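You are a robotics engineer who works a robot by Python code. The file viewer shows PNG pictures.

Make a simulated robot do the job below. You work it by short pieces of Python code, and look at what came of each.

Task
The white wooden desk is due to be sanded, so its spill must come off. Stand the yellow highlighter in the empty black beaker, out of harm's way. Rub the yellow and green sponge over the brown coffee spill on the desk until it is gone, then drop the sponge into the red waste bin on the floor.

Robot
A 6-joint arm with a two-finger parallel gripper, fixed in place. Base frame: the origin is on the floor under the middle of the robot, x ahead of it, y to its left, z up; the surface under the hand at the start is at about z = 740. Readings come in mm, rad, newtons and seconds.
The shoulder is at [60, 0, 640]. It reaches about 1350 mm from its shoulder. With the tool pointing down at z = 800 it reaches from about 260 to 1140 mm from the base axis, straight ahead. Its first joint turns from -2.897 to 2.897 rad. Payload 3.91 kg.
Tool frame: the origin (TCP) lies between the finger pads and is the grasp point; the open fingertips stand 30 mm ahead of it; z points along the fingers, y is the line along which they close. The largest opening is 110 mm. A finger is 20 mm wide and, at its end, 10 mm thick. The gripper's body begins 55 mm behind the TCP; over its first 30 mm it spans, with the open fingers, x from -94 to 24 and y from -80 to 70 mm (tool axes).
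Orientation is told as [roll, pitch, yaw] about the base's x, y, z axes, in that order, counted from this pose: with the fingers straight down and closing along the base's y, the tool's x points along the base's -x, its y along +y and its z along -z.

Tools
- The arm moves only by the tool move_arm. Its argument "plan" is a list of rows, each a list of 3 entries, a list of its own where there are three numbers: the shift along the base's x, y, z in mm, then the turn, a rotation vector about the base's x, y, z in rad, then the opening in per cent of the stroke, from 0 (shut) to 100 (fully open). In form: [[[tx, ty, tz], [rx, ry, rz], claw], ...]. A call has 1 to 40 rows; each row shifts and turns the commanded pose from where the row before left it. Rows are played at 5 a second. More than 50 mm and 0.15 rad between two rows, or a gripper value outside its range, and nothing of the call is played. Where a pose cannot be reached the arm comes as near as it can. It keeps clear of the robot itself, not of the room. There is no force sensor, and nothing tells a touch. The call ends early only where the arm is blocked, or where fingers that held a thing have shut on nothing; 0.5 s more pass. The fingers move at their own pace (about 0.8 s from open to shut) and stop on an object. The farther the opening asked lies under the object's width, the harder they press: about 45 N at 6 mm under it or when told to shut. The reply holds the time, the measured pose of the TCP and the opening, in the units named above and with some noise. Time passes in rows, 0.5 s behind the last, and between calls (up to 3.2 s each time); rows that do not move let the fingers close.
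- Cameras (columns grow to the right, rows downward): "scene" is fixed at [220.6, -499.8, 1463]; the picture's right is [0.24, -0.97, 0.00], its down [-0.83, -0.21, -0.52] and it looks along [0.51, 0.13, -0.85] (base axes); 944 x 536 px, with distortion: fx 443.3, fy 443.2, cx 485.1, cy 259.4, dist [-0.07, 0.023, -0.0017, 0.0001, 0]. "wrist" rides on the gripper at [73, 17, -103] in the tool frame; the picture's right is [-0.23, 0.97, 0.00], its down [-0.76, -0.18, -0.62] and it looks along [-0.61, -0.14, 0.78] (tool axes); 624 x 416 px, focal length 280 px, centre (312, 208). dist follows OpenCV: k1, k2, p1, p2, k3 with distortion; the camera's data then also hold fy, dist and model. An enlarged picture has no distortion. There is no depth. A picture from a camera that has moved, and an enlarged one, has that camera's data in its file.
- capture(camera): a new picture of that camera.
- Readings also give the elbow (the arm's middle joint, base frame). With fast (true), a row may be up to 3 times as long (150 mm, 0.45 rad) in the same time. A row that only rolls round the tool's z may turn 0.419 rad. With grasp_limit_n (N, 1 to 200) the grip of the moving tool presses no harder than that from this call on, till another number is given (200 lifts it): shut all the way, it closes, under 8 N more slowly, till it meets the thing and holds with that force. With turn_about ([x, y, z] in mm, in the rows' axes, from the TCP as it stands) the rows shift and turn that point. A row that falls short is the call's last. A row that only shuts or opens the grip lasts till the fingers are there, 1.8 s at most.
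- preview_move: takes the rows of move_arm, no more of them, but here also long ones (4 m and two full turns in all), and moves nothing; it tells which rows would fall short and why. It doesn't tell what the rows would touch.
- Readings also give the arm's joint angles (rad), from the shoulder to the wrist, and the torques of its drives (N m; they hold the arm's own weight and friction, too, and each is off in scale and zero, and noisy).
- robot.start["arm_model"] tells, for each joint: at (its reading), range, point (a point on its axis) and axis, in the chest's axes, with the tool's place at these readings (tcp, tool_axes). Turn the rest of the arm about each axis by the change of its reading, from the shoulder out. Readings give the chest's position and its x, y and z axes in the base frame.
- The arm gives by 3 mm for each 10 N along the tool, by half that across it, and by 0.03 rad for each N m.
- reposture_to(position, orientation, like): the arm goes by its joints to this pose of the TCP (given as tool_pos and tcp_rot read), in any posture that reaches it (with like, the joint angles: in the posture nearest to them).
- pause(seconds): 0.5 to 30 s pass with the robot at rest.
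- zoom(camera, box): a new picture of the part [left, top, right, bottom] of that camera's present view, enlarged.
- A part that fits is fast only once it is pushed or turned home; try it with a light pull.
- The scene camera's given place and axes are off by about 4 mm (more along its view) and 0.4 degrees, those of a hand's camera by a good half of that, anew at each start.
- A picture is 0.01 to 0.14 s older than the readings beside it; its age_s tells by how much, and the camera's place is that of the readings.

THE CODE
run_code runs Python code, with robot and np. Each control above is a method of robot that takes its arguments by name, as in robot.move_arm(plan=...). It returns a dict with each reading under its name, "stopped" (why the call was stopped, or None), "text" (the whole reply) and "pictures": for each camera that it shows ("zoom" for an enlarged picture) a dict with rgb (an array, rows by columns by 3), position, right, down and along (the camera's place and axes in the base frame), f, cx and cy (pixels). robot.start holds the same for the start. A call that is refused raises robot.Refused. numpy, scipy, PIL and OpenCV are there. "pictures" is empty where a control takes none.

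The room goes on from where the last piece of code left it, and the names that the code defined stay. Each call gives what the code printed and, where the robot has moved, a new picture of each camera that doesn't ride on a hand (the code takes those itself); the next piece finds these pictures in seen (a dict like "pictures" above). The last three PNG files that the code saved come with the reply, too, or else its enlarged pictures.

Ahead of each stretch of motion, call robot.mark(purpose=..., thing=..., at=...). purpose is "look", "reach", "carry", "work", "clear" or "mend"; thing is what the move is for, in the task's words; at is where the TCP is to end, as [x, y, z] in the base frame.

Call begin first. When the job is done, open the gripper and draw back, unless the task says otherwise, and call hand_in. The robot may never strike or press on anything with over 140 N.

Request:
begin()

```text
The code runs in /workdir/runs/start0.
time: 0.0
tool_pos: [528.3, -474.6, 1077.4]
tcp_rot: [0.001, 0.002, 0.001]
finger_gap: 109.9
joint angles: [0.792, 0.119, 0.0, 1.424, 0.0, 1.599, -0.792]
joint torques: [0.05, -28.31, -1.63, -19.16, -0.06, -0.14, -0.15]
elbow: [141.1, -80.7, 1223.5]
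chest position: [61.6, -1.0, 639.5]
chest axes: [[1.0, -0.0004, -0.0028], [0.0004, 1.0, 0.0019], [0.0028, -0.0019, 1.0]]
at 0 s; pictures: scene
```

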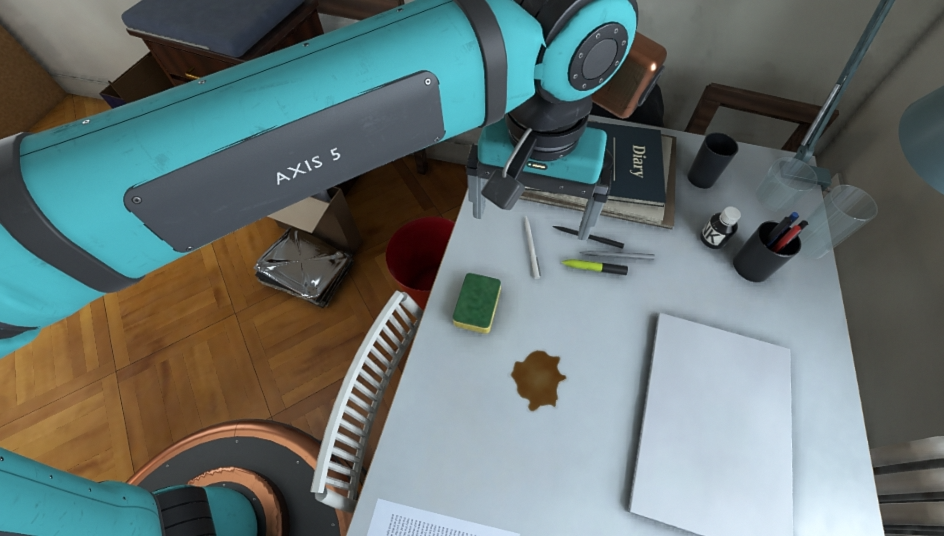

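```python
print(robot.start.keys())
for k,v in robot.start.items():
    if k not in('pictures',): print(k,v)
p=robot.start['pictures']['scene']
print({k:v for k,v in p.items() if k!='rgb'})
from PIL import Image
r=robot.capture(camera='wrist'); w0=r['pictures']['wrist']; print({k:v for k,v in w0.items() if k!='rgb'})
Image.fromarray(w0['rgb']).resize((1248,832),Image.LANCZOS).save('w0.png')
z1=robot.zoom(camera='scene',box=[500,180,700,320])['pictures']['zoom'];print({k:v for k,v in z1.items() if k!='rgb'},z1['rgb'].shape)
Image.fromarray(z1['rgb']).save('z1.png')
z2=robot.zoom(camera='scene',box=[650,100,900,300])['pictures']['zoom']
Image.fromarray(z2['rgb']).save('z2.png')
```

```text
dict_keys(['stopped', 'text', 'time', 'tool_pos', 'tcp_rot', 'finger_gap', 'joint angles', 'joint torques', 'elbow', 'chest position', 'chest axes', 'pictures', 'arm_model'])
stopped None
text time: 0.0
tool_pos: [528.3, -474.6, 1077.4]
tcp_rot: [0.001, 0.002, 0.001]
finger_gap: 109.9
joint angles: [0.792, 0.119, 0.0, 1.424, 0.0, 1.599, -0.792]
joint torques: [0.05, -28.31, -1.63, -19.16, -0.06, -0.14, -0.15]
elbow: [141.1, -80.7, 1223.5]
chest position: [61.6, -1.0, 639.5]
chest axes: [[1.0, -0.0004, -0.0028], [0.0004, 1.0, 0.0019], [0.0028, -0.0019, 1.0]]
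time 0.0
tool_pos [528.3, -474.6, 1077.4]
tcp_rot [0.001, 0.002, 0.001]
finger_gap 109.9
joint angles [0.792, 0.119, 0.0, 1.424, 0.0, 1.599, -0.792]
joint torques [0.05, -28.31, -1.63, -19.16, -0.06, -0.14, -0.15]
elbow [141.1, -80.7, 1223.5]
chest position [61.6, -1.0, 639.5]
chest axes [[1.0, -0.0004, -0.0028], [0.0004, 1.0, 0.0019], [0.0028, -0.0019, 1.0]]
arm_model {'at': [0.79186, 0.11816, 0.0, 1.42332, 0.0007, 1.59802, -0.79151], 'range': [[-2.86234, 2.86234], [-1.46608, 2.05949], [0.0, 0.0], [0.03491, 2.56563], [-2.86234, 2.86234], [-2.00713, 2.00713], [-3.00197, 3.00197]], 'point': [[-1.4, 0.9, -149.3], [-1.8, 1.2, 0.7], [12.4, -13.4, 177.4], [77.9, -80.1, 584.3], [199.7, -203.6, 636.2], [461.0, -468.3, 648.4], [461.3, -468.5, 578.4]], 'axis': [[0.0028, -0.0019, -1.0], [0.7117, 0.7025, 0.0007], [0.0, 0.0, 0.0], [0.7117, 0.7025, 0.0007], [0.7021, -0.7113, 0.0327], [0.7117, 0.7025, 0.0013], [0.0047, -0.0029, -1.0]], 'slides': [False, False, False, False, False, False, False], 'tcp': [462.0, -468.9, 443.4], 'tool_axes': [[-1.0, 0.0003, -0.0047], [0.0003, 1.0, -0.0029], [0.0047, -0.0029, -1.0]]}
{'position': array([ 220.6, -499.8, 1463. ]), 'right': array([ 0.2419, -0.9703,  0.    ]), 'down': array([-0.8274, -0.2063, -0.5223]), 'along': array([ 0.5068,  0.1263, -0.8528]), 'f': 443.3, 'cx': 485.1, 'cy': 259.4, 'fy': 443.2, 'dist': array([-0.07  ,  0.023 , -0.0017,  0.0001,  0.    ]), 'model': 'radial', 'age_s': 0.046}
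{'position': array([ 454.1, -456.3, 1178.8]), 'right': array([2.275e-01, 9.738e-01, 8.000e-04]), 'down': array([ 0.7621, -0.1786,  0.6223]), 'along': array([ 0.6062, -0.141 , -0.7827]), 'f': 280.5, 'cx': 312.0, 'cy': 208.0, 'age_s': 0.038}
{'position': array([ 220.6, -499.8, 1463. ]), 'right': array([ 0.2419, -0.9703,  0.    ]), 'down': array([-0.8274, -0.2063, -0.5223]), 'along': array([ 0.5068,  0.1263, -0.8528]), 'f': 1667.2, 'cx': 32.7, 'cy': 302.8, 'age_s': 0.046} (536, 944, 3)
at 0 s; pictures: w0.png, z1.png, z2.png
```

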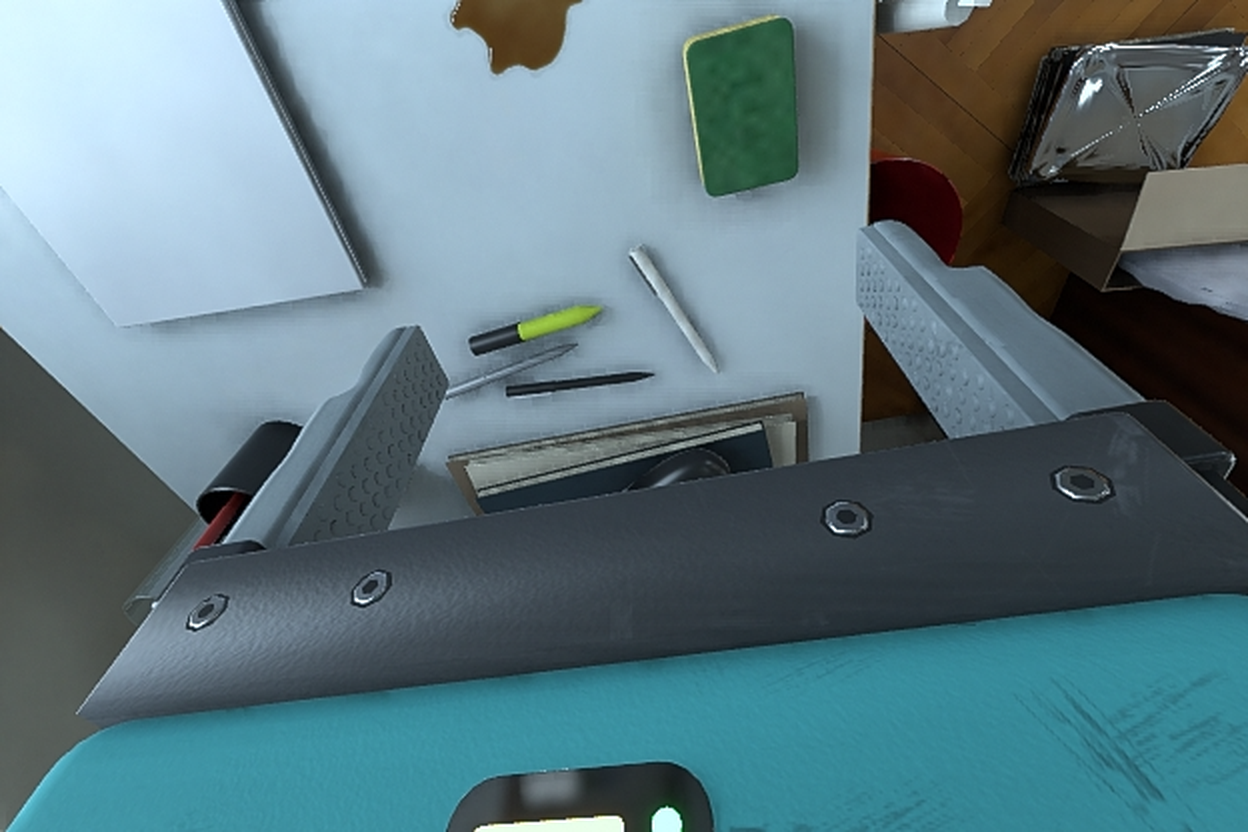

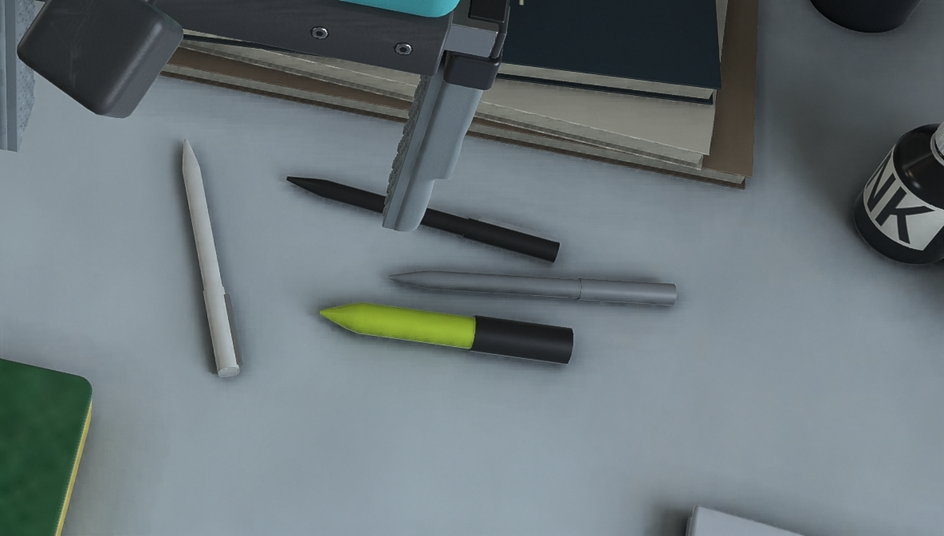

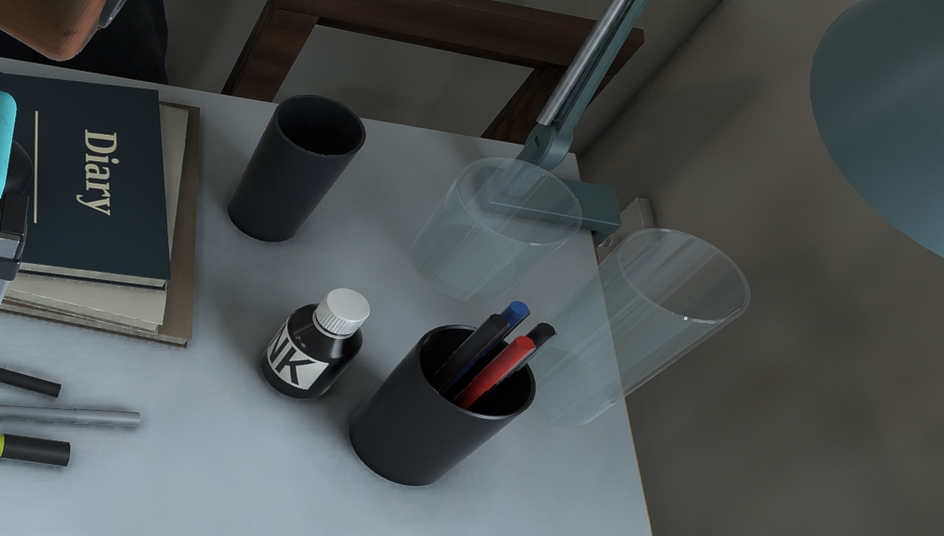

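```python
import cv2
from scipy.spatial.transform import Rotation as Rot
def ray(p,u,v):
    if 'dist' in p and p.get('dist') is not None:
        K=np.array([[p['f'],0,p['cx']],[0,p.get('fy',p['f']),p['cy']],[0,0,1]])
        x,y=cv2.undistortPoints(np.array([[[u,v]]],float),K,np.array(p['dist']))[0,0]
    else:
        x=(u-p['cx'])/p['f'];y=(v-p['cy'])/p['f']
    d=np.array(p['right'])*x+np.array(p['down'])*y+np.array(p['along'])
    return np.array(p['position'],float),d/np.linalg.norm(d)
def onz(p,u,v,z):
    o,d=ray(p,u,v);return o+d*(z-o[2])/d[2]
def tri(*obs):
    A=np.zeros((3,3));b=np.zeros(3);rs=[]
    for p,u,v in obs:
        o,d=ray(p,u,v);M=np.eye(3)-np.outer(d,d);A+=M;b+=M@o;rs.append((o,M))
    X=np.linalg.solve(A,b)
    return X.round(1),[round(float(np.linalg.norm(M@(X-o))),1) for o,M in rs]
def proj(p,X):
    X=np.atleast_2d(X)-np.array(p['position'])
    c=np.stack([X@np.array(p['right']),X@np.array(p['down']),X@np.array(p['along'])],1)
    if p.get('dist') is not None:
        K=np.array([[p['f'],0,p['cx']],[0,p.get('fy',p['f']),p['cy']],[0,0,1]])
        return cv2.projectPoints(c,np.zeros(3),np.zeros(3),K,np.array(p['dist']))[0][:,0]
    return np.stack([c[:,0]/c[:,2]*p['f']+p['cx'],c[:,1]/c[:,2]*p['f']+p['cy']],1)
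np.set_printoptions(precision=3,suppress=True)
s0=robot.start['pictures']['scene']
def Z(cam,box,name):
    z=robot.zoom(camera=cam,box=box)['pictures']['zoom'];Image.fromarray(z['rgb']).save(name);return z
wz1=Z('wrist',[210,100,380,220],'wz1.png')
print(wz1['rgb'].shape)
z3=Z('scene',[430,250,610,430],'z3.png')
z4=Z('scene',[340,190,500,330],'z4.png')
```

```text
(416, 624, 3)
at 0 s; pictures: wz1.png, z3.png, z4.png
```

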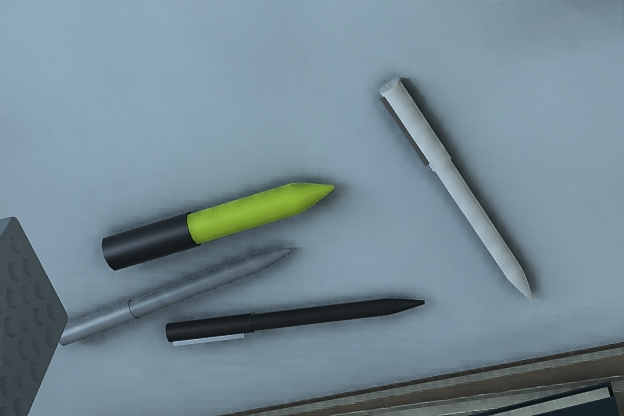

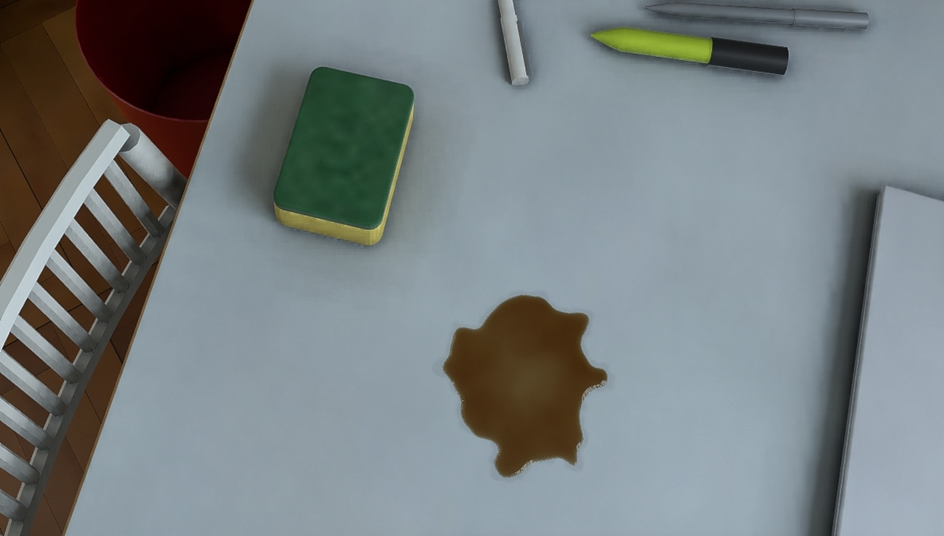

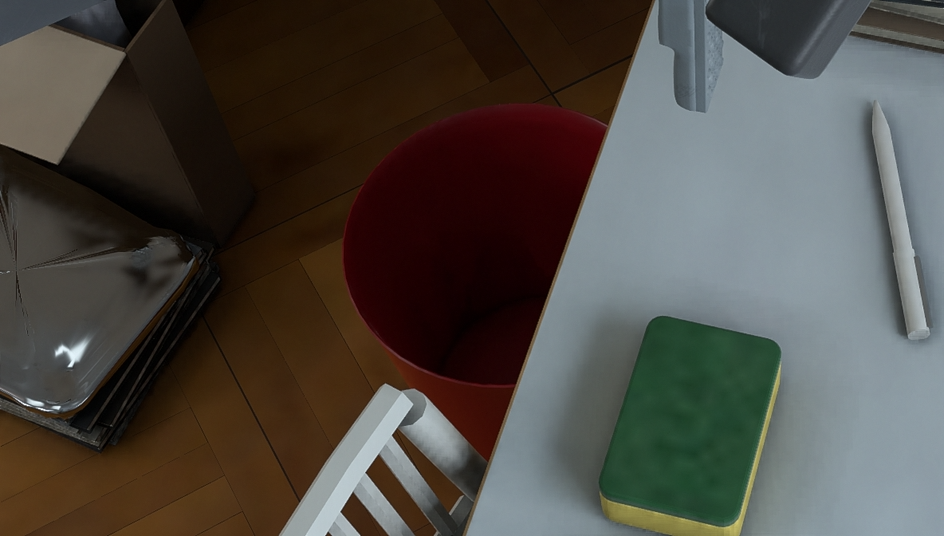

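```python
print('hl tip',tri((z1,319.5,313.5),(wz1,335,187)))
print('hl end',tri((z1,572,346),(wz1,107,254)))
print('hl mid',tri((z1,474,333),(wz1,193,229)))
print('grey tip',tri((z1,389,277),(wz1,296,249)))
print('grey joint',tri((z1,580,289),(wz1,131,310)))
print('black tip',tri((z1,286,179),(wz1,426,302)))
print('white tip',tri((z1,186,139),(wz1,533,300)))
for n,(u,v) in dict(tip=(319.5,313.5),end=(572,346),gt=(389,277),ge=(676,294)).items(): print(n,onz(z1,u,v,748))
print('spill',tri((z3,586,316),(w0,498/2,73/2)),onz(z3,586,316,740),onz(w0,249,36.5,740))
wz2=Z('wrist',[300,0,450,110],'wz2.png')
z5=Z('scene',[665,120,765,200],'z5.png')
z6=Z('scene',[550,235,670,290],'z6.png')
```

```text
hl tip (array([ 685.9, -532.3,  722.8]), [5.1, 5.1])
hl end (array([ 696.9, -662.1,  723.5]), [4.4, 4.4])
hl mid (array([ 694.7, -612.7,  719.9]), [4.8, 4.8])
grey tip (array([ 731.5, -567. ,  699.7]), [5.4, 5.4])
grey joint (array([ 739. , -666.1,  715.4]), [3.6, 3.6])
black tip (array([ 796.8, -502.7,  680.8]), [4.9, 4.9])
white tip (array([ 773. , -442.5,  732.3]), [6.0, 6.0])
tip [ 674.162 -534.825  748.   ]
end [ 685.757 -659.016  748.   ]
gt [ 704.17  -565.714  748.   ]
ge [ 729.07  -707.566  748.   ]
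spill (array([ 490.2, -556.7,  737.1]), [5.6, 5.6]) [ 491.788 -561.601  740.   ] [ 487.726 -550.791  740.   ]
at 0 s; pictures: wz2.png, z5.png, z6.png
```

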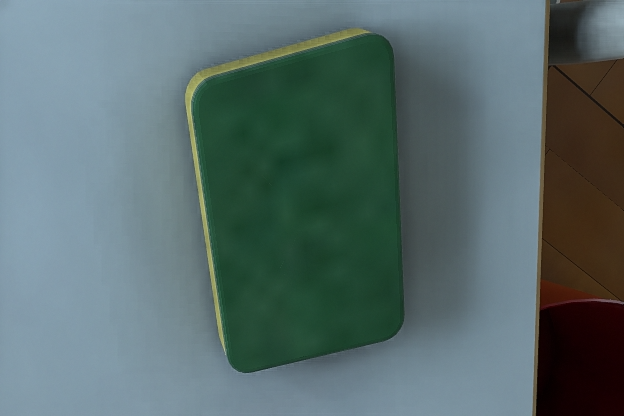

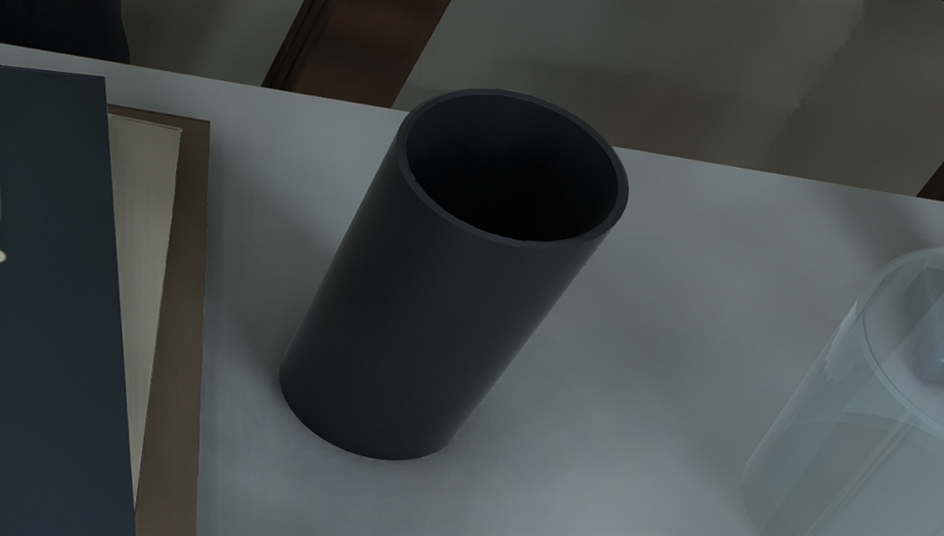

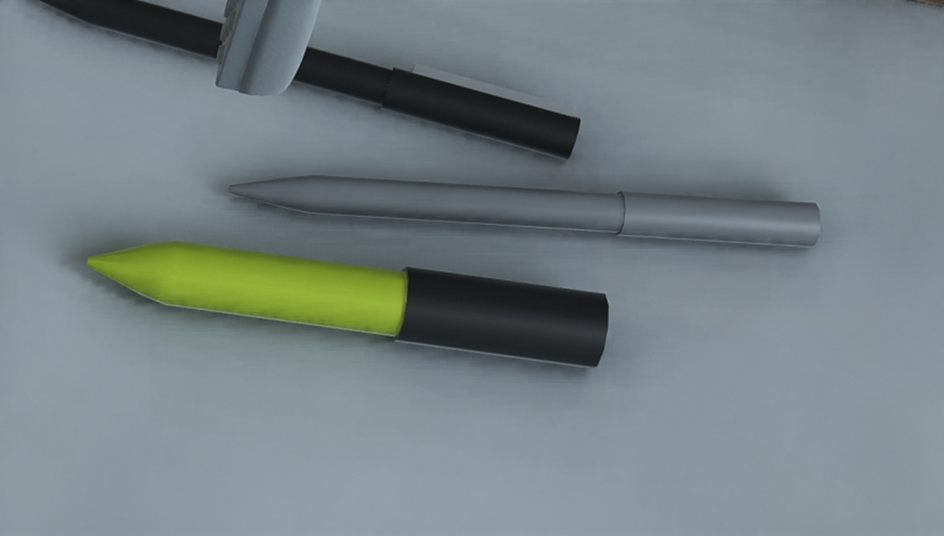

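```python
R0=np.diag([-1.,1,-1])
def toolR(rpy): return Rot.from_euler('xyz',rpy).as_matrix()@R0
st=robot.start
T0=np.array(st['tool_pos']);Rt0=toolR(st['tcp_rot'])
def draw(p,pts,name,scale=1,col=(255,0,0)):
    im=cv2.resize(p['rgb'].copy(),None,fx=scale,fy=scale,interpolation=cv2.INTER_CUBIC)
    for u,v in proj(p,np.array(pts,float)):
        if abs(u)<5000 and abs(v)<5000: cv2.circle(im,(int(round((u)*scale)),int(round((v)*scale))),2,col,-1)
    Image.fromarray(im).save(name)
def fingerpts(T,R,gap):
    return [T+R@np.array([x,s*(gap/2+t),30]) for x in(-10,10) for s in(-1,1) for t in (0,10)]
z7=Z('scene',[450,130,650,250],'z7.png')
draw(z7,fingerpts(T0,Rt0,110)+[w0['position']],'z7.png')
draw(w0,fingerpts(T0,Rt0,110),'w0f.png',2)
z8=Z('scene',[440,0,720,200],'z8.png')
from scipy.optimize import least_squares
rim=[(398,140),(420,104),(480,88),(550,101),(605,136),(629,188),(610,228),(545,249),(480,236),(420,198)]
base=[(279,380),(290,413),(330,446),(390,460),(435,452)]
def res(q):
    x,y,r,h=q
    return [np.hypot(*(onz(z5,u,v,740+h)[:2]-[x,y]))-r for u,v in rim]+[np.hypot(*(onz(z5,u,v,740)[:2]-[x,y]))-r for u,v in base]
s=least_squares(res,[900,-860,32,100]);print(s.x,s.fun)
for z in (1000,1100,1200,1300): print('lamp edge',onz(s0,899,130,z),'arm',onz(s0,885,2,z))
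print('lamp base',onz(s0,800,175,750))
print('ink',onz(z2,305,365,740),'cup',onz(z2,412,435,740))
print('book corners',onz(z2,186,347,740),onz(z2,198,108,748))
```

```text
[ 921.783 -784.247   32.567  138.837] [ -0.553  -0.225  -0.37   -0.084  -0.037  -0.787  -0.858  -0.21   -0.32
  -0.054  12.364  -2.243 -14.545  -4.064  11.986]
lamp edge [  885.086 -1007.912  1000.   ] arm [ 1294.122 -1078.882  1000.   ]
lamp edge [ 741.568 -898.168 1100.   ] arm [1062.26  -953.811 1100.   ]
lamp edge [ 598.051 -788.425 1200.   ] arm [ 830.398 -828.739 1200.   ]
lamp edge [ 454.534 -678.682 1300.   ] arm [ 598.535 -703.667 1300.   ]
lamp base [ 1024.426 -1017.737   750.   ]
ink [ 815.766 -831.609  740.   ] cup [ 769.442 -907.274  740.   ]
book corners [ 810.95  -741.706  740.   ] [1075.214 -742.702  748.   ]
at 0 s; pictures: z7.png, w0f.png, z8.png
```

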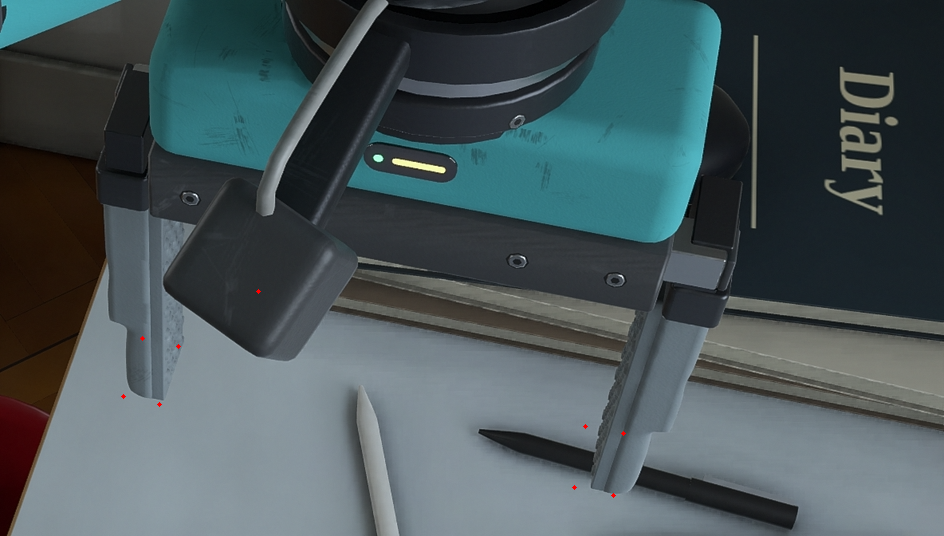

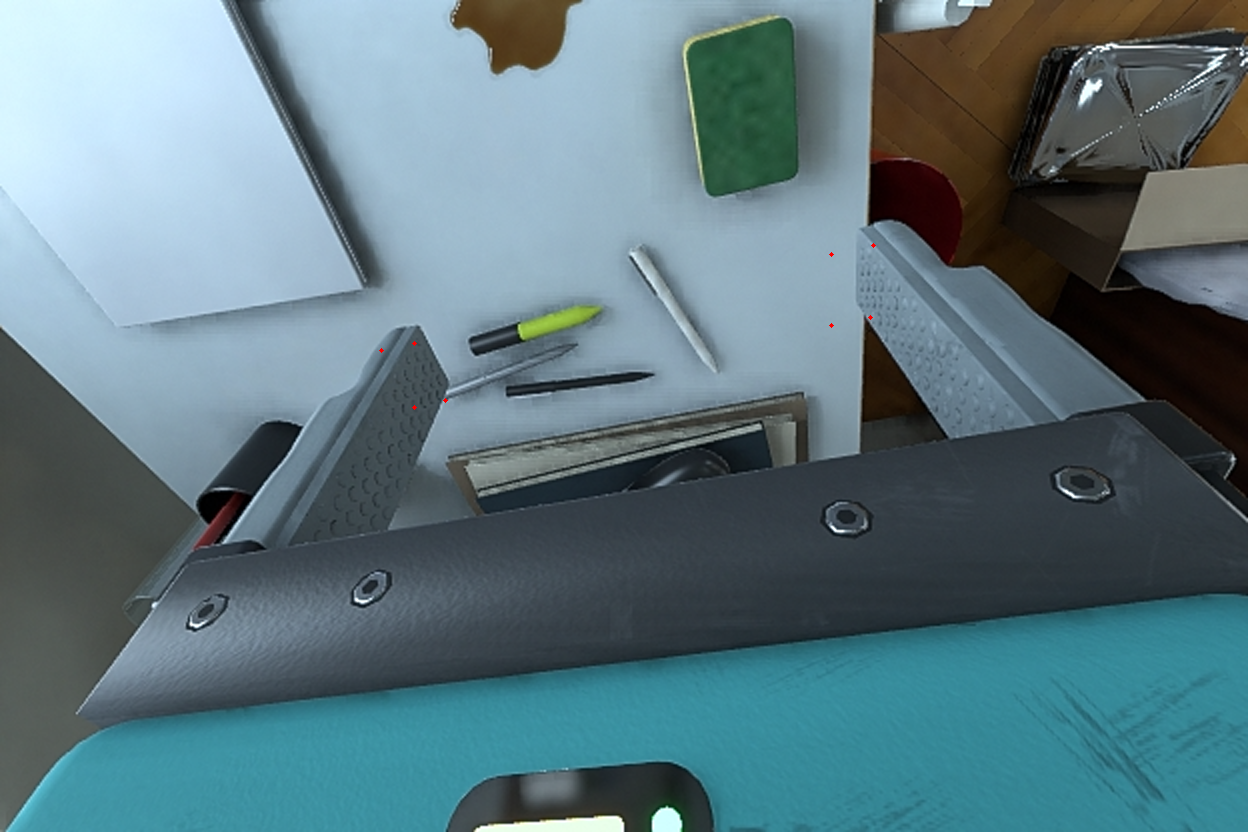

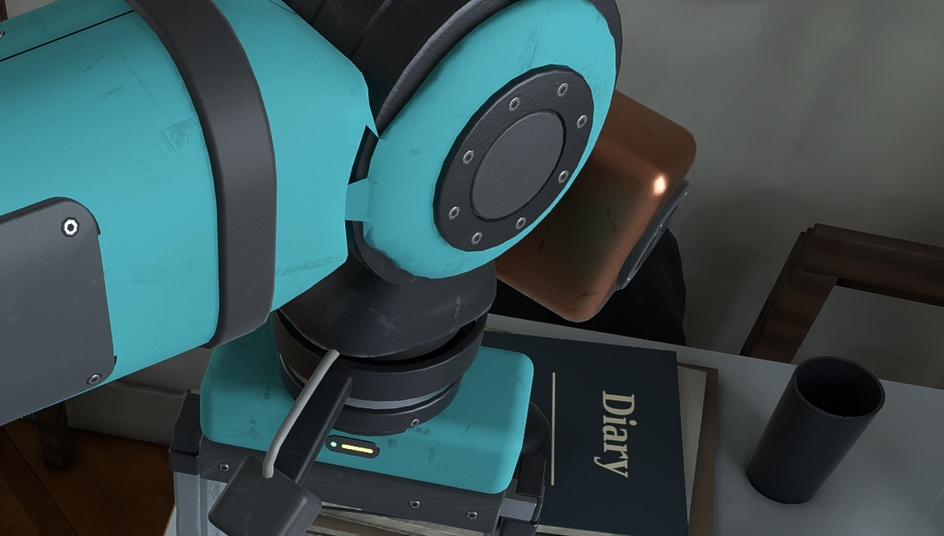

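```python
s=least_squares(res,[975,-815,33,95]);print(s.x,s.fun)
am=st['arm_model'];CP=np.array(st['chest position']);CA=np.array(st['chest axes']).T
def fk(q,allpts=False):
    R=np.eye(3);t=np.zeros(3);pts=[]
    for i in range(7):
        a=np.array(am['axis'][i]);p=np.array(am['point'][i])
        pts.append(CP+CA@(R@p+t))
        if np.linalg.norm(a)<.5: continue
        Ri=Rot.from_rotvec(a/np.linalg.norm(a)*(q[i]-am['at'][i])).as_matrix()
        t=R@(p-Ri@p)+t;R=R@Ri
    P=CP+CA@(R@np.array(am['tcp'])+t);Rt=CA@R@np.array(am['tool_axes']).T
    return (P,Rt,np.array(pts)) if allpts else (P,Rt)
print(fk(st['joint angles'],True))
def ik(P,Rt,q0):
    idx=[0,1,3,4,5,6]
    def f(x):
        q=np.zeros(7);q[idx]=x;p,r=fk(q)
        return np.r_[p-P,300*Rot.from_matrix(r@Rt.T).as_rotvec()]
    lo=np.array(am['range'])[idx,0];hi=np.array(am['range'])[idx,1]
    s=least_squares(f,np.clip(np.array(q0)[idx],lo+1e-3,hi-1e-3),bounds=(lo,hi));q=np.zeros(7);q[idx]=s.x
    return q,np.linalg.norm(s.fun)
z9=Z('scene',[740,0,944,260],'z9.png')
wz3=Z('wrist',[160,140,280,220],'wz3.png')
wz4=Z('wrist',[390,95,510,175],'wz4.png')
```

```text
[ 971.642 -804.069   34.339   97.455] [-0.403 -0.08  -0.126  0.387  0.65   0.027 -0.008  0.571  0.27   0.326
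 -1.599  0.843  1.539 -0.331 -2.067]
(array([ 524.536, -471.144, 1079.788]), array([[-1.,  0., -0.],
       [ 0.,  1.,  0.],
       [ 0.,  0., -1.]]), array([[  59.782,    0.184,  490.206],
       [  59.802,    0.199,  640.207],
       [  74.593,  -14.85 ,  816.822],
       [ 141.436,  -82.602, 1223.332],
       [ 263.37 , -206.321, 1274.393],
       [ 524.572, -471.197, 1284.793],
       [ 524.518, -471.174, 1214.791]]))
at 0 s; pictures: z9.png, wz3.png, wz4.png
```

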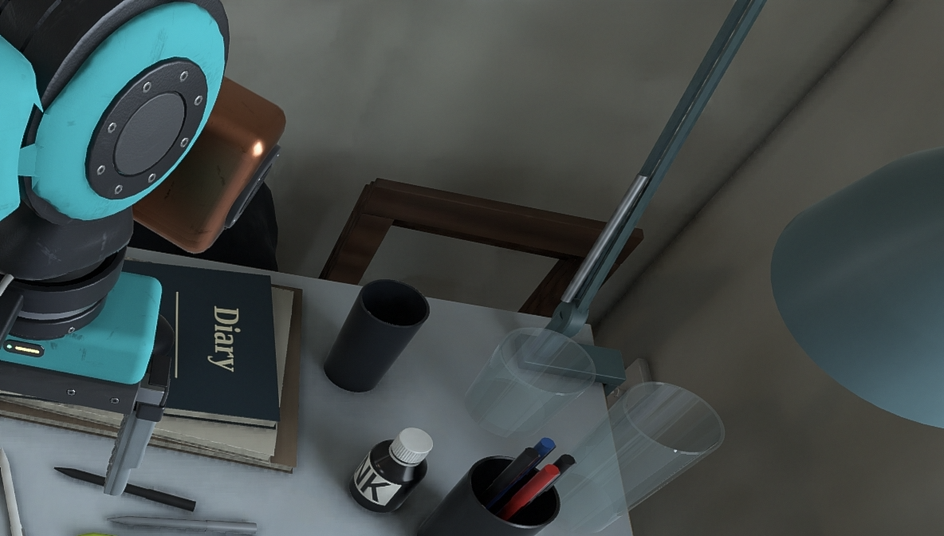

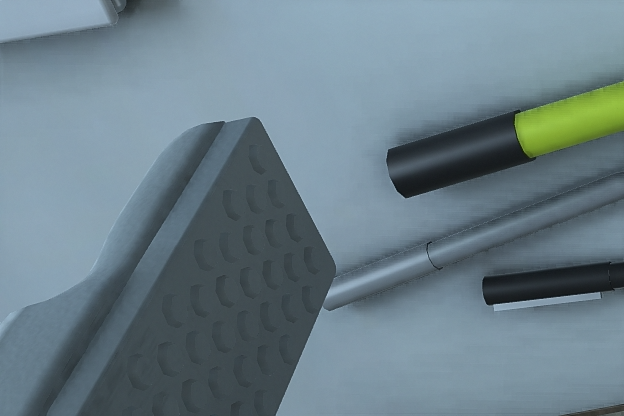

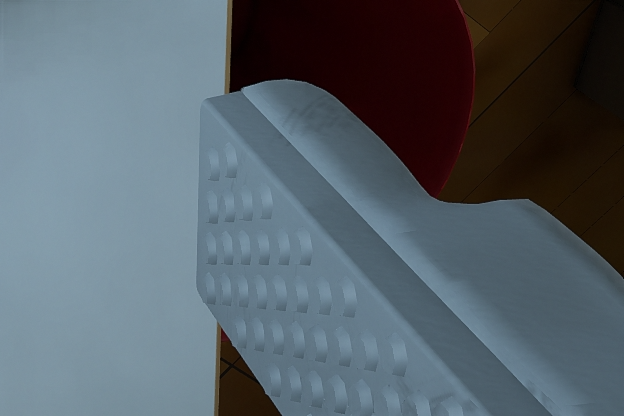

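```python
def camR(p): return np.array([p['right'],p['down'],p['along']],float).T
Cm=Rt0.T@camR(w0); cm=Rt0.T@(w0['position']-T0); print(Cm.T,cm)
def nrm(p,u,v):
    o,d=ray(p,u,v);c=np.linalg.solve(camR(p),d);return c[:2]/c[2]
fobs=[(nrm(wz3,257,116),[10,-55,30]),(nrm(wz3,337,270),[-10,-55,30]),(nrm(wz4,201,97),[10,55,30]),(nrm(wz4,197,296),[-10,55,30])]
def rf(x):
    C=Cm@Rot.from_rotvec(x[3:6]).as_matrix();out=[]
    for n,X in fobs:
        c=C.T@(np.array(X)-cm-x[:3]);out+=list((c[:2]/c[2]-n)*280/0.7)
    return np.r_[out,x[:3]/3,x[3:6]/0.005]
s=least_squares(rf,np.zeros(6));print(s.x,s.fun)
def frame(az,t):
    # tool z leaning by t from straight down toward azimuth az; tool x toward the robot/down
    h=np.array([np.cos(az),np.sin(az),0]);z=np.sin(t)*h+np.cos(t)*np.array([0,0,-1]);x=-np.cos(t)*h+np.sin(t)*np.array([0,0,-1])
    return np.array([x,np.cross(z,x),z]).T
D=np.radians
for az in(-30,-41,-55):
  for t in (60,70,75):
    for zz in (860,985):
        Rr=frame(D(az),D(t));P=np.array([972,-804,zz])-24*Rr[:,2]
        print(az,t,zz,*ik(P,Rr,[.7,1,0,.6,0,.4,0]))
```

```text
[[-0.228  0.974 -0.   ]
 [-0.761 -0.179 -0.624]
 [-0.608 -0.142  0.781]] [  74.384   18.475 -101.233]
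[-6.244 -4.914  2.951 -0.002 -0.002 -0.   ] [-0.307 -0.683  0.723  0.739 -0.107  0.133 -0.366  0.003 -2.081 -1.638
  0.984 -0.462 -0.313 -0.082]
-30 60 860 [ 0.76   0.844  0.     0.856  0.485  0.452 -0.562] 9.461819433585392e-13
-30 60 985 [ 0.76   0.878  0.     0.564  0.325  0.691 -0.374] 6.275890777273794e-13
-30 70 860 [ 0.764  0.812  0.     0.982  1.041  0.263 -1.109] 2.8414901915049324e-13
-30 70 985 [ 0.764  0.803  0.     0.77   0.584  0.419 -0.627] 4.014656004320162e-13
-30 75 860 [ 0.766  0.806  0.     1.028  1.547  0.234 -1.61 ] 1.4295564130552373e-13
-30 75 985 [ 0.766  0.784  0.     0.841  0.84   0.317 -0.878] 2.1792344161822077e-13
-41 60 860 [ 0.723  0.832  0.     0.879  0.019  0.383 -0.022] 4.1203126115320444e-13
-41 60 985 [ 0.723  0.859  0.     0.6    0.012  0.636 -0.014] 4.969313130111174e-13
-41 70 860 [ 0.724  0.801  0.     1.003  0.068  0.116 -0.071] 4.2640681544961976e-13
-41 70 985 [ 0.724  0.788  0.     0.798  0.024  0.334 -0.026] 1.3662188168640816e-13
-41 75 860 [ 0.724  0.795  0.     1.049 -0.621 -0.014  0.619] 6.126119543281239e-13
-41 75 985 [ 0.724  0.77   0.     0.866  0.042  0.197 -0.043] 2.746474482254326e-13
-55 60 860 [ 0.677  0.849  0.     0.847 -0.552  0.479  0.645] 3.709241787476598e-11
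-55 60 985 [ 0.677  0.886  0.     0.548 -0.378  0.714  0.436] 4.4817770337526126e-13
-55 70 860 [ 0.672  0.817  0.     0.972 -1.093  0.305  1.174] 9.306257269198884e-13
-55 70 985 [ 0.672  0.81   0.     0.759 -0.659  0.45   0.71 ] 3.640173639453731e-13
-55 75 860 [ 0.67   0.811  0.     1.019 -1.525  0.279  1.6  ] 1.7790408481883118e-13
-55 75 985 [ 0.67   0.79   0.     0.83  -0.911  0.356  0.957] 4.388265022037971e-13
at 0 s; pictures: none, as the robot has not moved
```

```python
for i in range(6):
    r=robot.capture(camera='wrist');p=r['pictures']['wrist']
    R=toolR(r['tcp_rot'])
    print(r['time'],r['tool_pos'],r['tcp_rot'],r['finger_gap'],p['position'],R.T@(p['position']-np.array(r['tool_pos'])))
print(r['text'])
```

```text
Traceback (most recent call last):
  File "code7", line 3, in <module>
    R=toolR(r['tcp_rot'])
            ~^^^^^^^^^^^
KeyError: 'tcp_rot'
at 0 s; pictures: none, as the robot has not moved
```

```python
print(r.keys(),r['text'])
for i in range(4):
    p=robot.capture(camera='wrist')['pictures']['wrist'];print(p['position'],p['along'],p['right'])
for n,(u,v) in dict(tip=(335,187),end=(107,254),gt=(296,249),gj=(131,310)).items(): print(n,onz(wz1,u,v,748))
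```

```text
dict_keys(['stopped', 'text', 'taken', 'pictures']) taken
[ 454.1 -456.3 1178.8] [ 0.606 -0.141 -0.783] [0.228 0.974 0.001]
[ 454.1 -456.3 1178.8] [ 0.606 -0.141 -0.783] [0.228 0.974 0.001]
[ 454.1 -456.3 1178.8] [ 0.606 -0.141 -0.783] [0.228 0.974 0.001]
[ 454.1 -456.3 1178.8] [ 0.606 -0.141 -0.783] [0.228 0.974 0.001]
tip [ 669.309 -524.324  748.   ]
end [ 679.576 -648.247  748.   ]
gt [ 698.897 -552.63   748.   ]
gj [ 715.264 -649.411  748.   ]
at 0 s; pictures: none, as the robot has not moved
```

```python
from scipy.interpolate import CubicSpline, PchipInterpolator
from scipy.spatial.transform import Slerp
cmd=dict(P=T0.copy(),R=R0.copy(),c=100.)
log=[]
def rows_from(fn,maxd=42,maxa=0.135,ease=True,minrows=3,ramp=2.5):
    # fn(s)->(P,R,claw), s in 0..1 ; resample with trapezoid speed
    ss=np.linspace(0,1,401);S=[fn(s) for s in ss]
    cost=np.r_[0,np.cumsum([max(np.linalg.norm(b[0]-a[0])/maxd,np.linalg.norm(Rot.from_matrix(b[1]@a[1].T).as_rotvec())/maxa,1e-6) for a,b in zip(S,S[1:])])]
    n=minrows
    while True:
        i=np.arange(n);w=np.minimum(1,np.minimum(i+1,n-i)/ramp) if ease else np.ones(n)
        if w.sum()>=cost[-1]:break
        n+=1
    cs=np.cumsum(w)/w.sum()*cost[-1]
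    return [fn(float(np.interp(c,cost,ss))) for c in cs]
def to_plan(poses):
    P,R=cmd['P'],cmd['R'];plan=[]
    for p,r,c in poses:
        plan.append([[float(x) for x in p-P],[float(x) for x in Rot.from_matrix(r@R.T).as_rotvec()],float(np.clip(c,0,100))]);P,R=p,r
    return plan
def go(poses,**kw):
    r=robot.move_arm(plan=to_plan(poses),**kw)
    cmd.update(P=np.array(poses[-1][0],float),R=poses[-1][1],c=poses[-1][2])
    print(r['text']);print('cmd',cmd['P'],'err',np.array(r['tool_pos'])-cmd['P'],Rot.from_matrix(toolR(r['tcp_rot'])@cmd['R'].T).as_rotvec())
    log.append((dict(cmd),r));return r
def slerp(Ra,Rb,s): return Rot.from_rotvec(Rot.from_matrix(Rb@Ra.T).as_rotvec()*s).as_matrix()@Ra
def line(P,R=None,c=None,a=None):
    a=a or dict(cmd);R=a['R'] if R is None else R;c=a['c'] if c is None else c;P=np.array(P,float)
    return lambda s:(a['P']+(P-a['P'])*s,slerp(a['R'],R,s),a['c']+(c-a['c'])*s)
def bez(pts,s):
    pts=[np.array(p,float) for p in pts]
    while len(pts)>1: pts=[a+(b-a)*s for a,b in zip(pts,pts[1:])]
    return pts[0]
Rg=frame(D(-85),D(-20))
tipg=np.array([683.5,-634,746]);Pg=tipg-30*Rg[:,2];Ppre=Pg-70*Rg[:,2]
print(Ppre,ik(Ppre,Rg,[.79,.5,0,1.5,0,1.4,.7]))
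fn=lambda s:(bez([T0,Ppre-110*Rg[:,2],Ppre],s),frame(D(-85)*s,D(-20)*s),100+(25-100)*min(1,s*1.3))
poses=rows_from(fn);print(len(poses));print(robot.preview_move(plan=to_plan(poses))['text'])
robot.mark(purpose='reach',thing='yellow highlighter',at=[float(x) for x in Pg])
r1=go(poses)
w1=robot.capture(camera='wrist')['pictures']['wrist'];Image.fromarray(w1['rgb']).resize((1248,832),Image.LANCZOS).save('w1.png')
print(r1['pictures'].keys())
```

```text
[ 686.481 -668.072  839.969] (array([0.862, 0.715, 0.   , 0.985, 0.203, 1.726, 0.624]), np.float64(2.5766225547788685e-13))
14
every row is in reach
time: 4.2
tool_pos: [683.7, -664.3, 841.5]
tcp_rot: [0.0, 0.347, -1.482]
finger_gap: 27.1
joint angles: [0.862, 0.691, 0.0, 1.014, 0.202, 1.716, 0.621]
joint torques: [0.08, -55.56, -1.53, -18.22, -0.11, 0.29, -0.12]
elbow: [330.7, -315.0, 1069.3]
joints allow a turn about the tool's z of: [2.269, -3.491]
chest position: [63.0, -2.3, 639.1]
chest axes: [[1.0, 0.0, -0.0042], [0.0, 1.0, 0.0038], [0.0042, -0.0038, 1.0]]
cmd [ 686.481 -668.072  839.969] err [-2.781  3.772  1.531] [-0.002 -0.     0.002]
dict_keys([])
at 4 s; pictures: scene, w1.png
```

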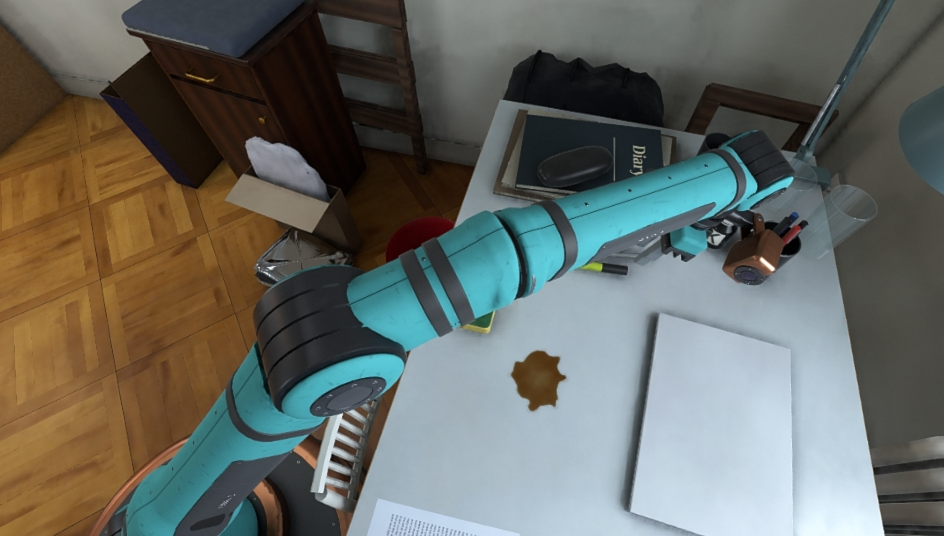

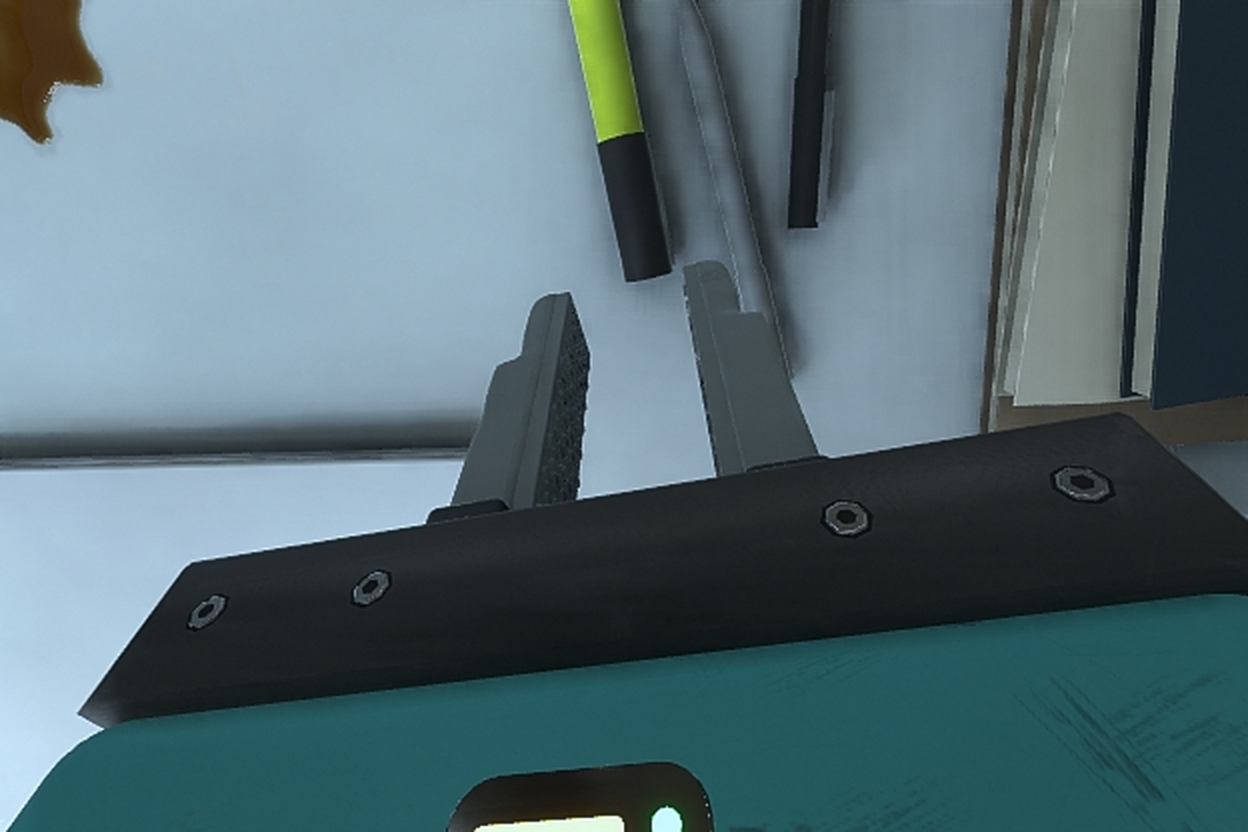

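```python
s1=seen['scene']
a1=Z('wrist',[260,0,440,200],'a1.png')
a2=Z('wrist',[0,0,120,80],'a2.png')
a3=Z('wrist',[470,150,620,250],'a3.png')
print({k:v for k,v in w1.items() if k!='rgb'})
R1=toolR(r1['tcp_rot']);print(R1.T@(w1['position']-np.array(r1['tool_pos'])),(R1.T@camR(w1)).T)
Image.fromarray(a1['rgb']).resize((1248,832),Image.LANCZOS).save('a1.png')
```

```text
{'position': array([ 696.9, -631.7,  962.3]), 'right': array([ 0.989, -0.129, -0.076]), 'down': array([-0.097, -0.941,  0.325]), 'along': array([-0.113, -0.314, -0.943]), 'f': 280.5, 'cx': 312.0, 'cy': 208.0, 'age_s': 0.022}
[  70.517   16.039 -102.955] [[-0.229  0.974 -0.002]
 [-0.762 -0.18  -0.622]
 [-0.605 -0.141  0.783]]
at 4 s; pictures: a2.png, a3.png, a1.png
```

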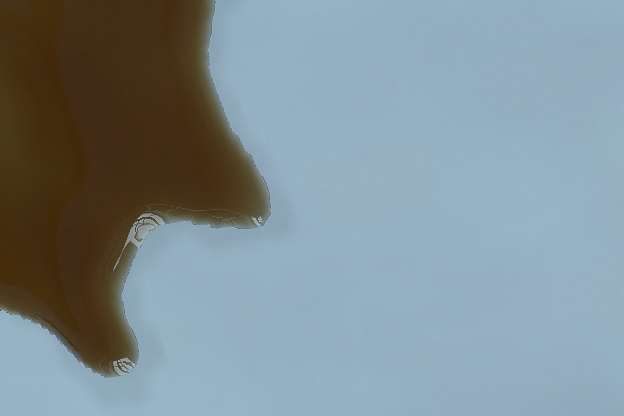

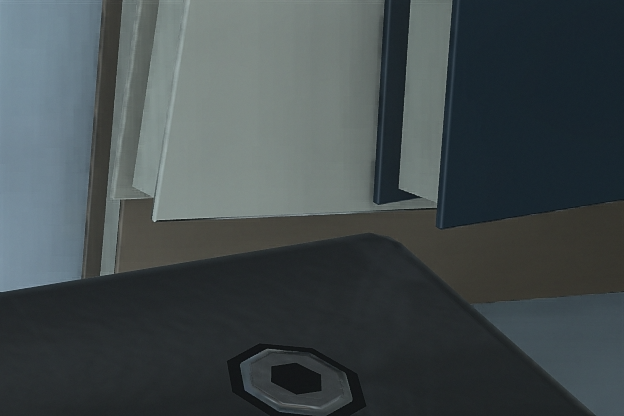

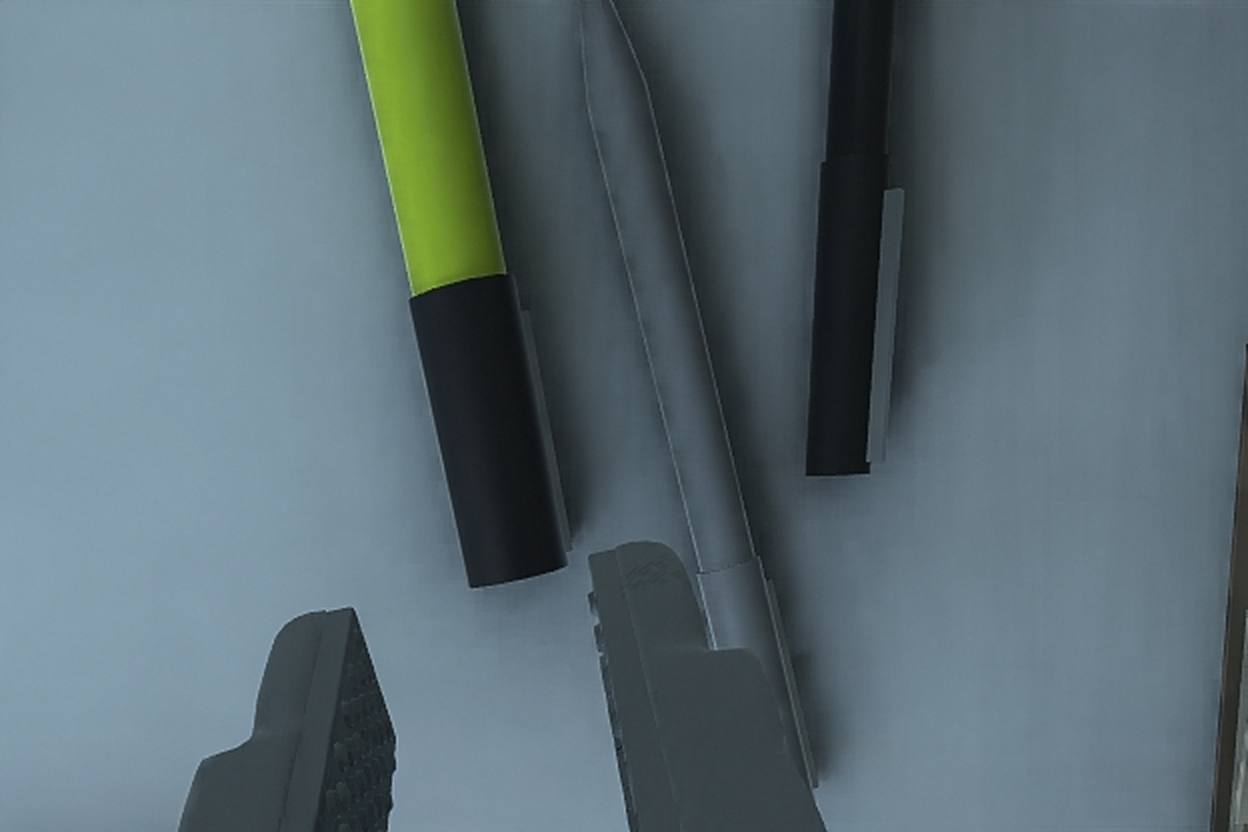

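```python
cmN=np.array([73,17,-103.])
Cn=Rot.from_matrix((Cm+R1.T@camR(w1))/2).as_matrix()
Cs=Rot.from_matrix(camR(s0)).as_matrix();cs=np.array(s0['position'])
def toolpose(w,r):
    Ra=Rot.from_matrix(camR(w)).as_matrix()@Cn.T;Rb=toolR(r['tcp_rot']);R=slerp(Ra,Rb,.5)
    return ((w['position']-Ra@cmN)+np.array(r['tool_pos']))/2,R
TP=[toolpose(w0,st),toolpose(w1,r1)]
F={ 'hlmid':[('s',z6,402.5,304),(0,wz1,193.5,229),(1,a1,230.7,143)],
 'hlend':[('s',z6,602.5,330.5),(0,wz3,397,174),(1,a1,259.2,288)],
 'gj':[('s',z6,620.5,213.5),(0,wz3,434,255.5),(1,a1,363.7,282.2)],
 'bend':[('s',z6,574.5,138.5),(0,wz3,485.5,291.5),(1,a1,419,237)],
 'spA':[('s',z3,587,316),(0,w0,248.5,36.5),(1,a2,266,222)],
 'spB':[('s',z3,607,377),(0,w0,225.5,11),(1,a2,124,376)],
 'diary':[('s',z1,721,89),(1,a3,438,228)],
 'book2':[('s',z1,709,156),(1,a3,154,220)],
 'hltip':[('s',z6,87,262),(0,wz1,335,187)],
 'wtip':[('s',z1,186,139),(0,wz1,533,300)],
 'gtip':[('s',z6,229,188),(0,wz1,296,249)],
}
FW=[(wz3,257,116,10,-55),(wz3,337,270,-10,-55),(wz4,201,97,10,55),(wz4,197,296,-10,55),(a1,177,303.5,10,-13.6),(a1,198,369,-10,-13.6),(a1,294,277,10,13.6)]
FS=[(0,z7,164,400,10,55),(0,z7,591,488,10,-55)]
ZP={'hltip':'hlmid','gtip':'gj','wtip':'gj'}
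def BA(verbose=True):
    global cal
    names=list(F);nT=len(TP)
    N={k:[(c,nrm(p,u,v),p['f']) for c,p,u,v in F[k]] for k in names}
    NW=[(nrm(p,u,v),x,y) for p,u,v,x,y in FW];NS=[(i,nrm(p,u,v),x,y) for i,p,u,v,x,y in FS]
    X0=[onz(*F[k][0][1:],760) for k in names]
    def unpack(x):
        cams={'s':(cs+Cs@x[:3],Cs@Rot.from_rotvec(x[3:6]).as_matrix())}
        m=(cmN+x[6:9],Cn@Rot.from_rotvec(x[9:12]).as_matrix());tp=[]
        for i,(T,R) in enumerate(TP):
            d=x[13+6*i:19+6*i];T=T+d[:3];R=Rot.from_rotvec(d[3:]).as_matrix()@R;tp.append((T,R));cams[i]=(T+R@m[0],R@m[1])
        return cams,m,tp,dict(zip(names,x[13+6*nT:].reshape(-1,3)))
    def f(x):
        cams,m,tp,X=unpack(x);o=[]
        def e(cam,P,n,sig):
            c=cam[1].T@(P-cam[0]);o.extend((c[:2]/c[2]-n)/sig)
        for k in names:
            for c,n,ff in N[k]: e(cams[c],X[k],n,0.0008 if c=='s' else (0.0015 if ff>300 else .003))
        for n,xx,y in NW: e(m,np.array([xx,y+np.sign(y)*x[12],30]),n,.003)
        for i,n,xx,y in NS: e(cams['s'],tp[i][0]+tp[i][1]@np.array([xx,y+np.sign(y)*x[12],30]),n,.001)
        o+=[(X[a][2]-X[b][2])/1 for a,b in ZP.items()]
        o+=list(x[:3]/[4,4,7])+list(x[3:6]/.007)+list(x[6:9]/3)+list(x[9:12]/.005)+[(x[12]-.5)/.7]
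        for i in range(nT): o+=list(x[13+6*i:16+6*i]/1.0)+list(x[16+6*i:19+6*i]/.002)
        return np.array(o)
    s=least_squares(f,np.r_[np.zeros(13+6*nT),np.ravel(X0)],x_scale='jac',loss='soft_l1')
    cams,m,tp,X=unpack(s.x);cal=dict(cams=cams,m=m,tp=tp,X=X)
    sd=np.sqrt(np.diag(np.linalg.inv(s.jac.T@s.jac)))[13+6*nT:].reshape(-1,3)
    if verbose:
        print('scene',s.x[:6],'mount',s.x[6:13]);print(s.x[13:13+6*nT].reshape(-1,6));print('rms',np.sqrt(np.mean(s.fun**2)),'max',abs(s.fun).max())
        for k,d in zip(names,sd): print(k,X[k],d)
BA()
print(cal['tp'][1][0],cmd['P'])
```

```text
scene [-0.364  0.734  4.005 -0.001 -0.005 -0.005] mount [-3.945 -3.183  2.214 -0.002 -0.003 -0.     1.012]
[[ 0.087 -0.181  0.115 -0.    -0.     0.   ]
 [-0.08   0.158 -0.031  0.     0.    -0.001]]
rms 0.48413786996180525 max 2.265619057613401
hlmid [ 680.311 -604.77   748.006] [0.999 0.949 1.944]
hlend [ 684.263 -651.967  748.69 ] [1.009 1.025 2.048]
gj [ 720.886 -654.626  745.102] [1.127 1.057 2.302]
bend [ 740.087 -641.911  745.517] [1.221 1.042 2.422]
spA [ 491.585 -559.04   739.501] [1.189 1.071 1.82 ]
spB [ 459.625 -574.826  739.202] [1.241 1.048 1.843]
diary [ 830.528 -705.267  788.15 ] [5.594 2.939 6.768]
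book2 [ 803.949 -708.12   766.955] [2.936 2.025 4.575]
hltip [ 673.389 -529.732  747.92 ] [1.394 1.048 2.175]
wtip [ 764.324 -443.484  745.117] [1.971 1.272 2.508]
gtip [ 704.811 -559.762  744.926] [1.584 1.313 2.509]
[ 683.286 -665.25   840.995] [ 686.481 -668.072  839.969]
at 4 s; pictures: none, as the robot has not moved
```

```python
cmd['P']=np.array([683.3,-665.2,841.0])
tipg=np.array([683.3,-634,744.5]);Pg=tipg-30*Rg[:,2]
robot.mark(purpose='reach',thing='yellow highlighter',at=[float(x) for x in Pg])
r2=go(rows_from(line(Pg),maxd=22))
def W(name):
    w=robot.capture(camera='wrist')['pictures']['wrist'];Image.fromarray(w['rgb']).resize((1248,832),Image.LANCZOS).save(name);return w
def WZ(box,name):
    w=robot.zoom(camera='wrist',box=box)['pictures']['zoom'];Image.fromarray(w['rgb']).resize((1248,832),Image.LANCZOS).save(name);return w
w2=W('w2.png');b1=WZ([230,80,410,220],'b1.png');print(toolpose(w2,r2)[0])
```

```text
time: 5.6
tool_pos: [686.3, -644.2, 773.7]
tcp_rot: [0.0, 0.349, -1.482]
finger_gap: 27.1
joint angles: [0.846, 0.679, 0.0, 1.159, 0.206, 1.583, 0.609]
joint torques: [-0.16, -55.42, -1.06, -18.51, -0.04, 0.15, -0.11]
elbow: [330.3, -306.4, 1071.6]
joints allow a turn about the tool's z of: [2.269, -3.491]
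chest position: [63.1, -2.3, 639.1]
chest axes: [[1.0, 0.0, -0.0043], [0.0, 1.0, 0.0038], [0.0043, -0.0038, 1.0]]
cmd [ 684.194 -644.222  772.691] err [2.106 0.022 1.009] [-0.    -0.     0.002]
[ 686.04  -644.516  772.981]
at 6 s; pictures: scene, w2.png, b1.png
```

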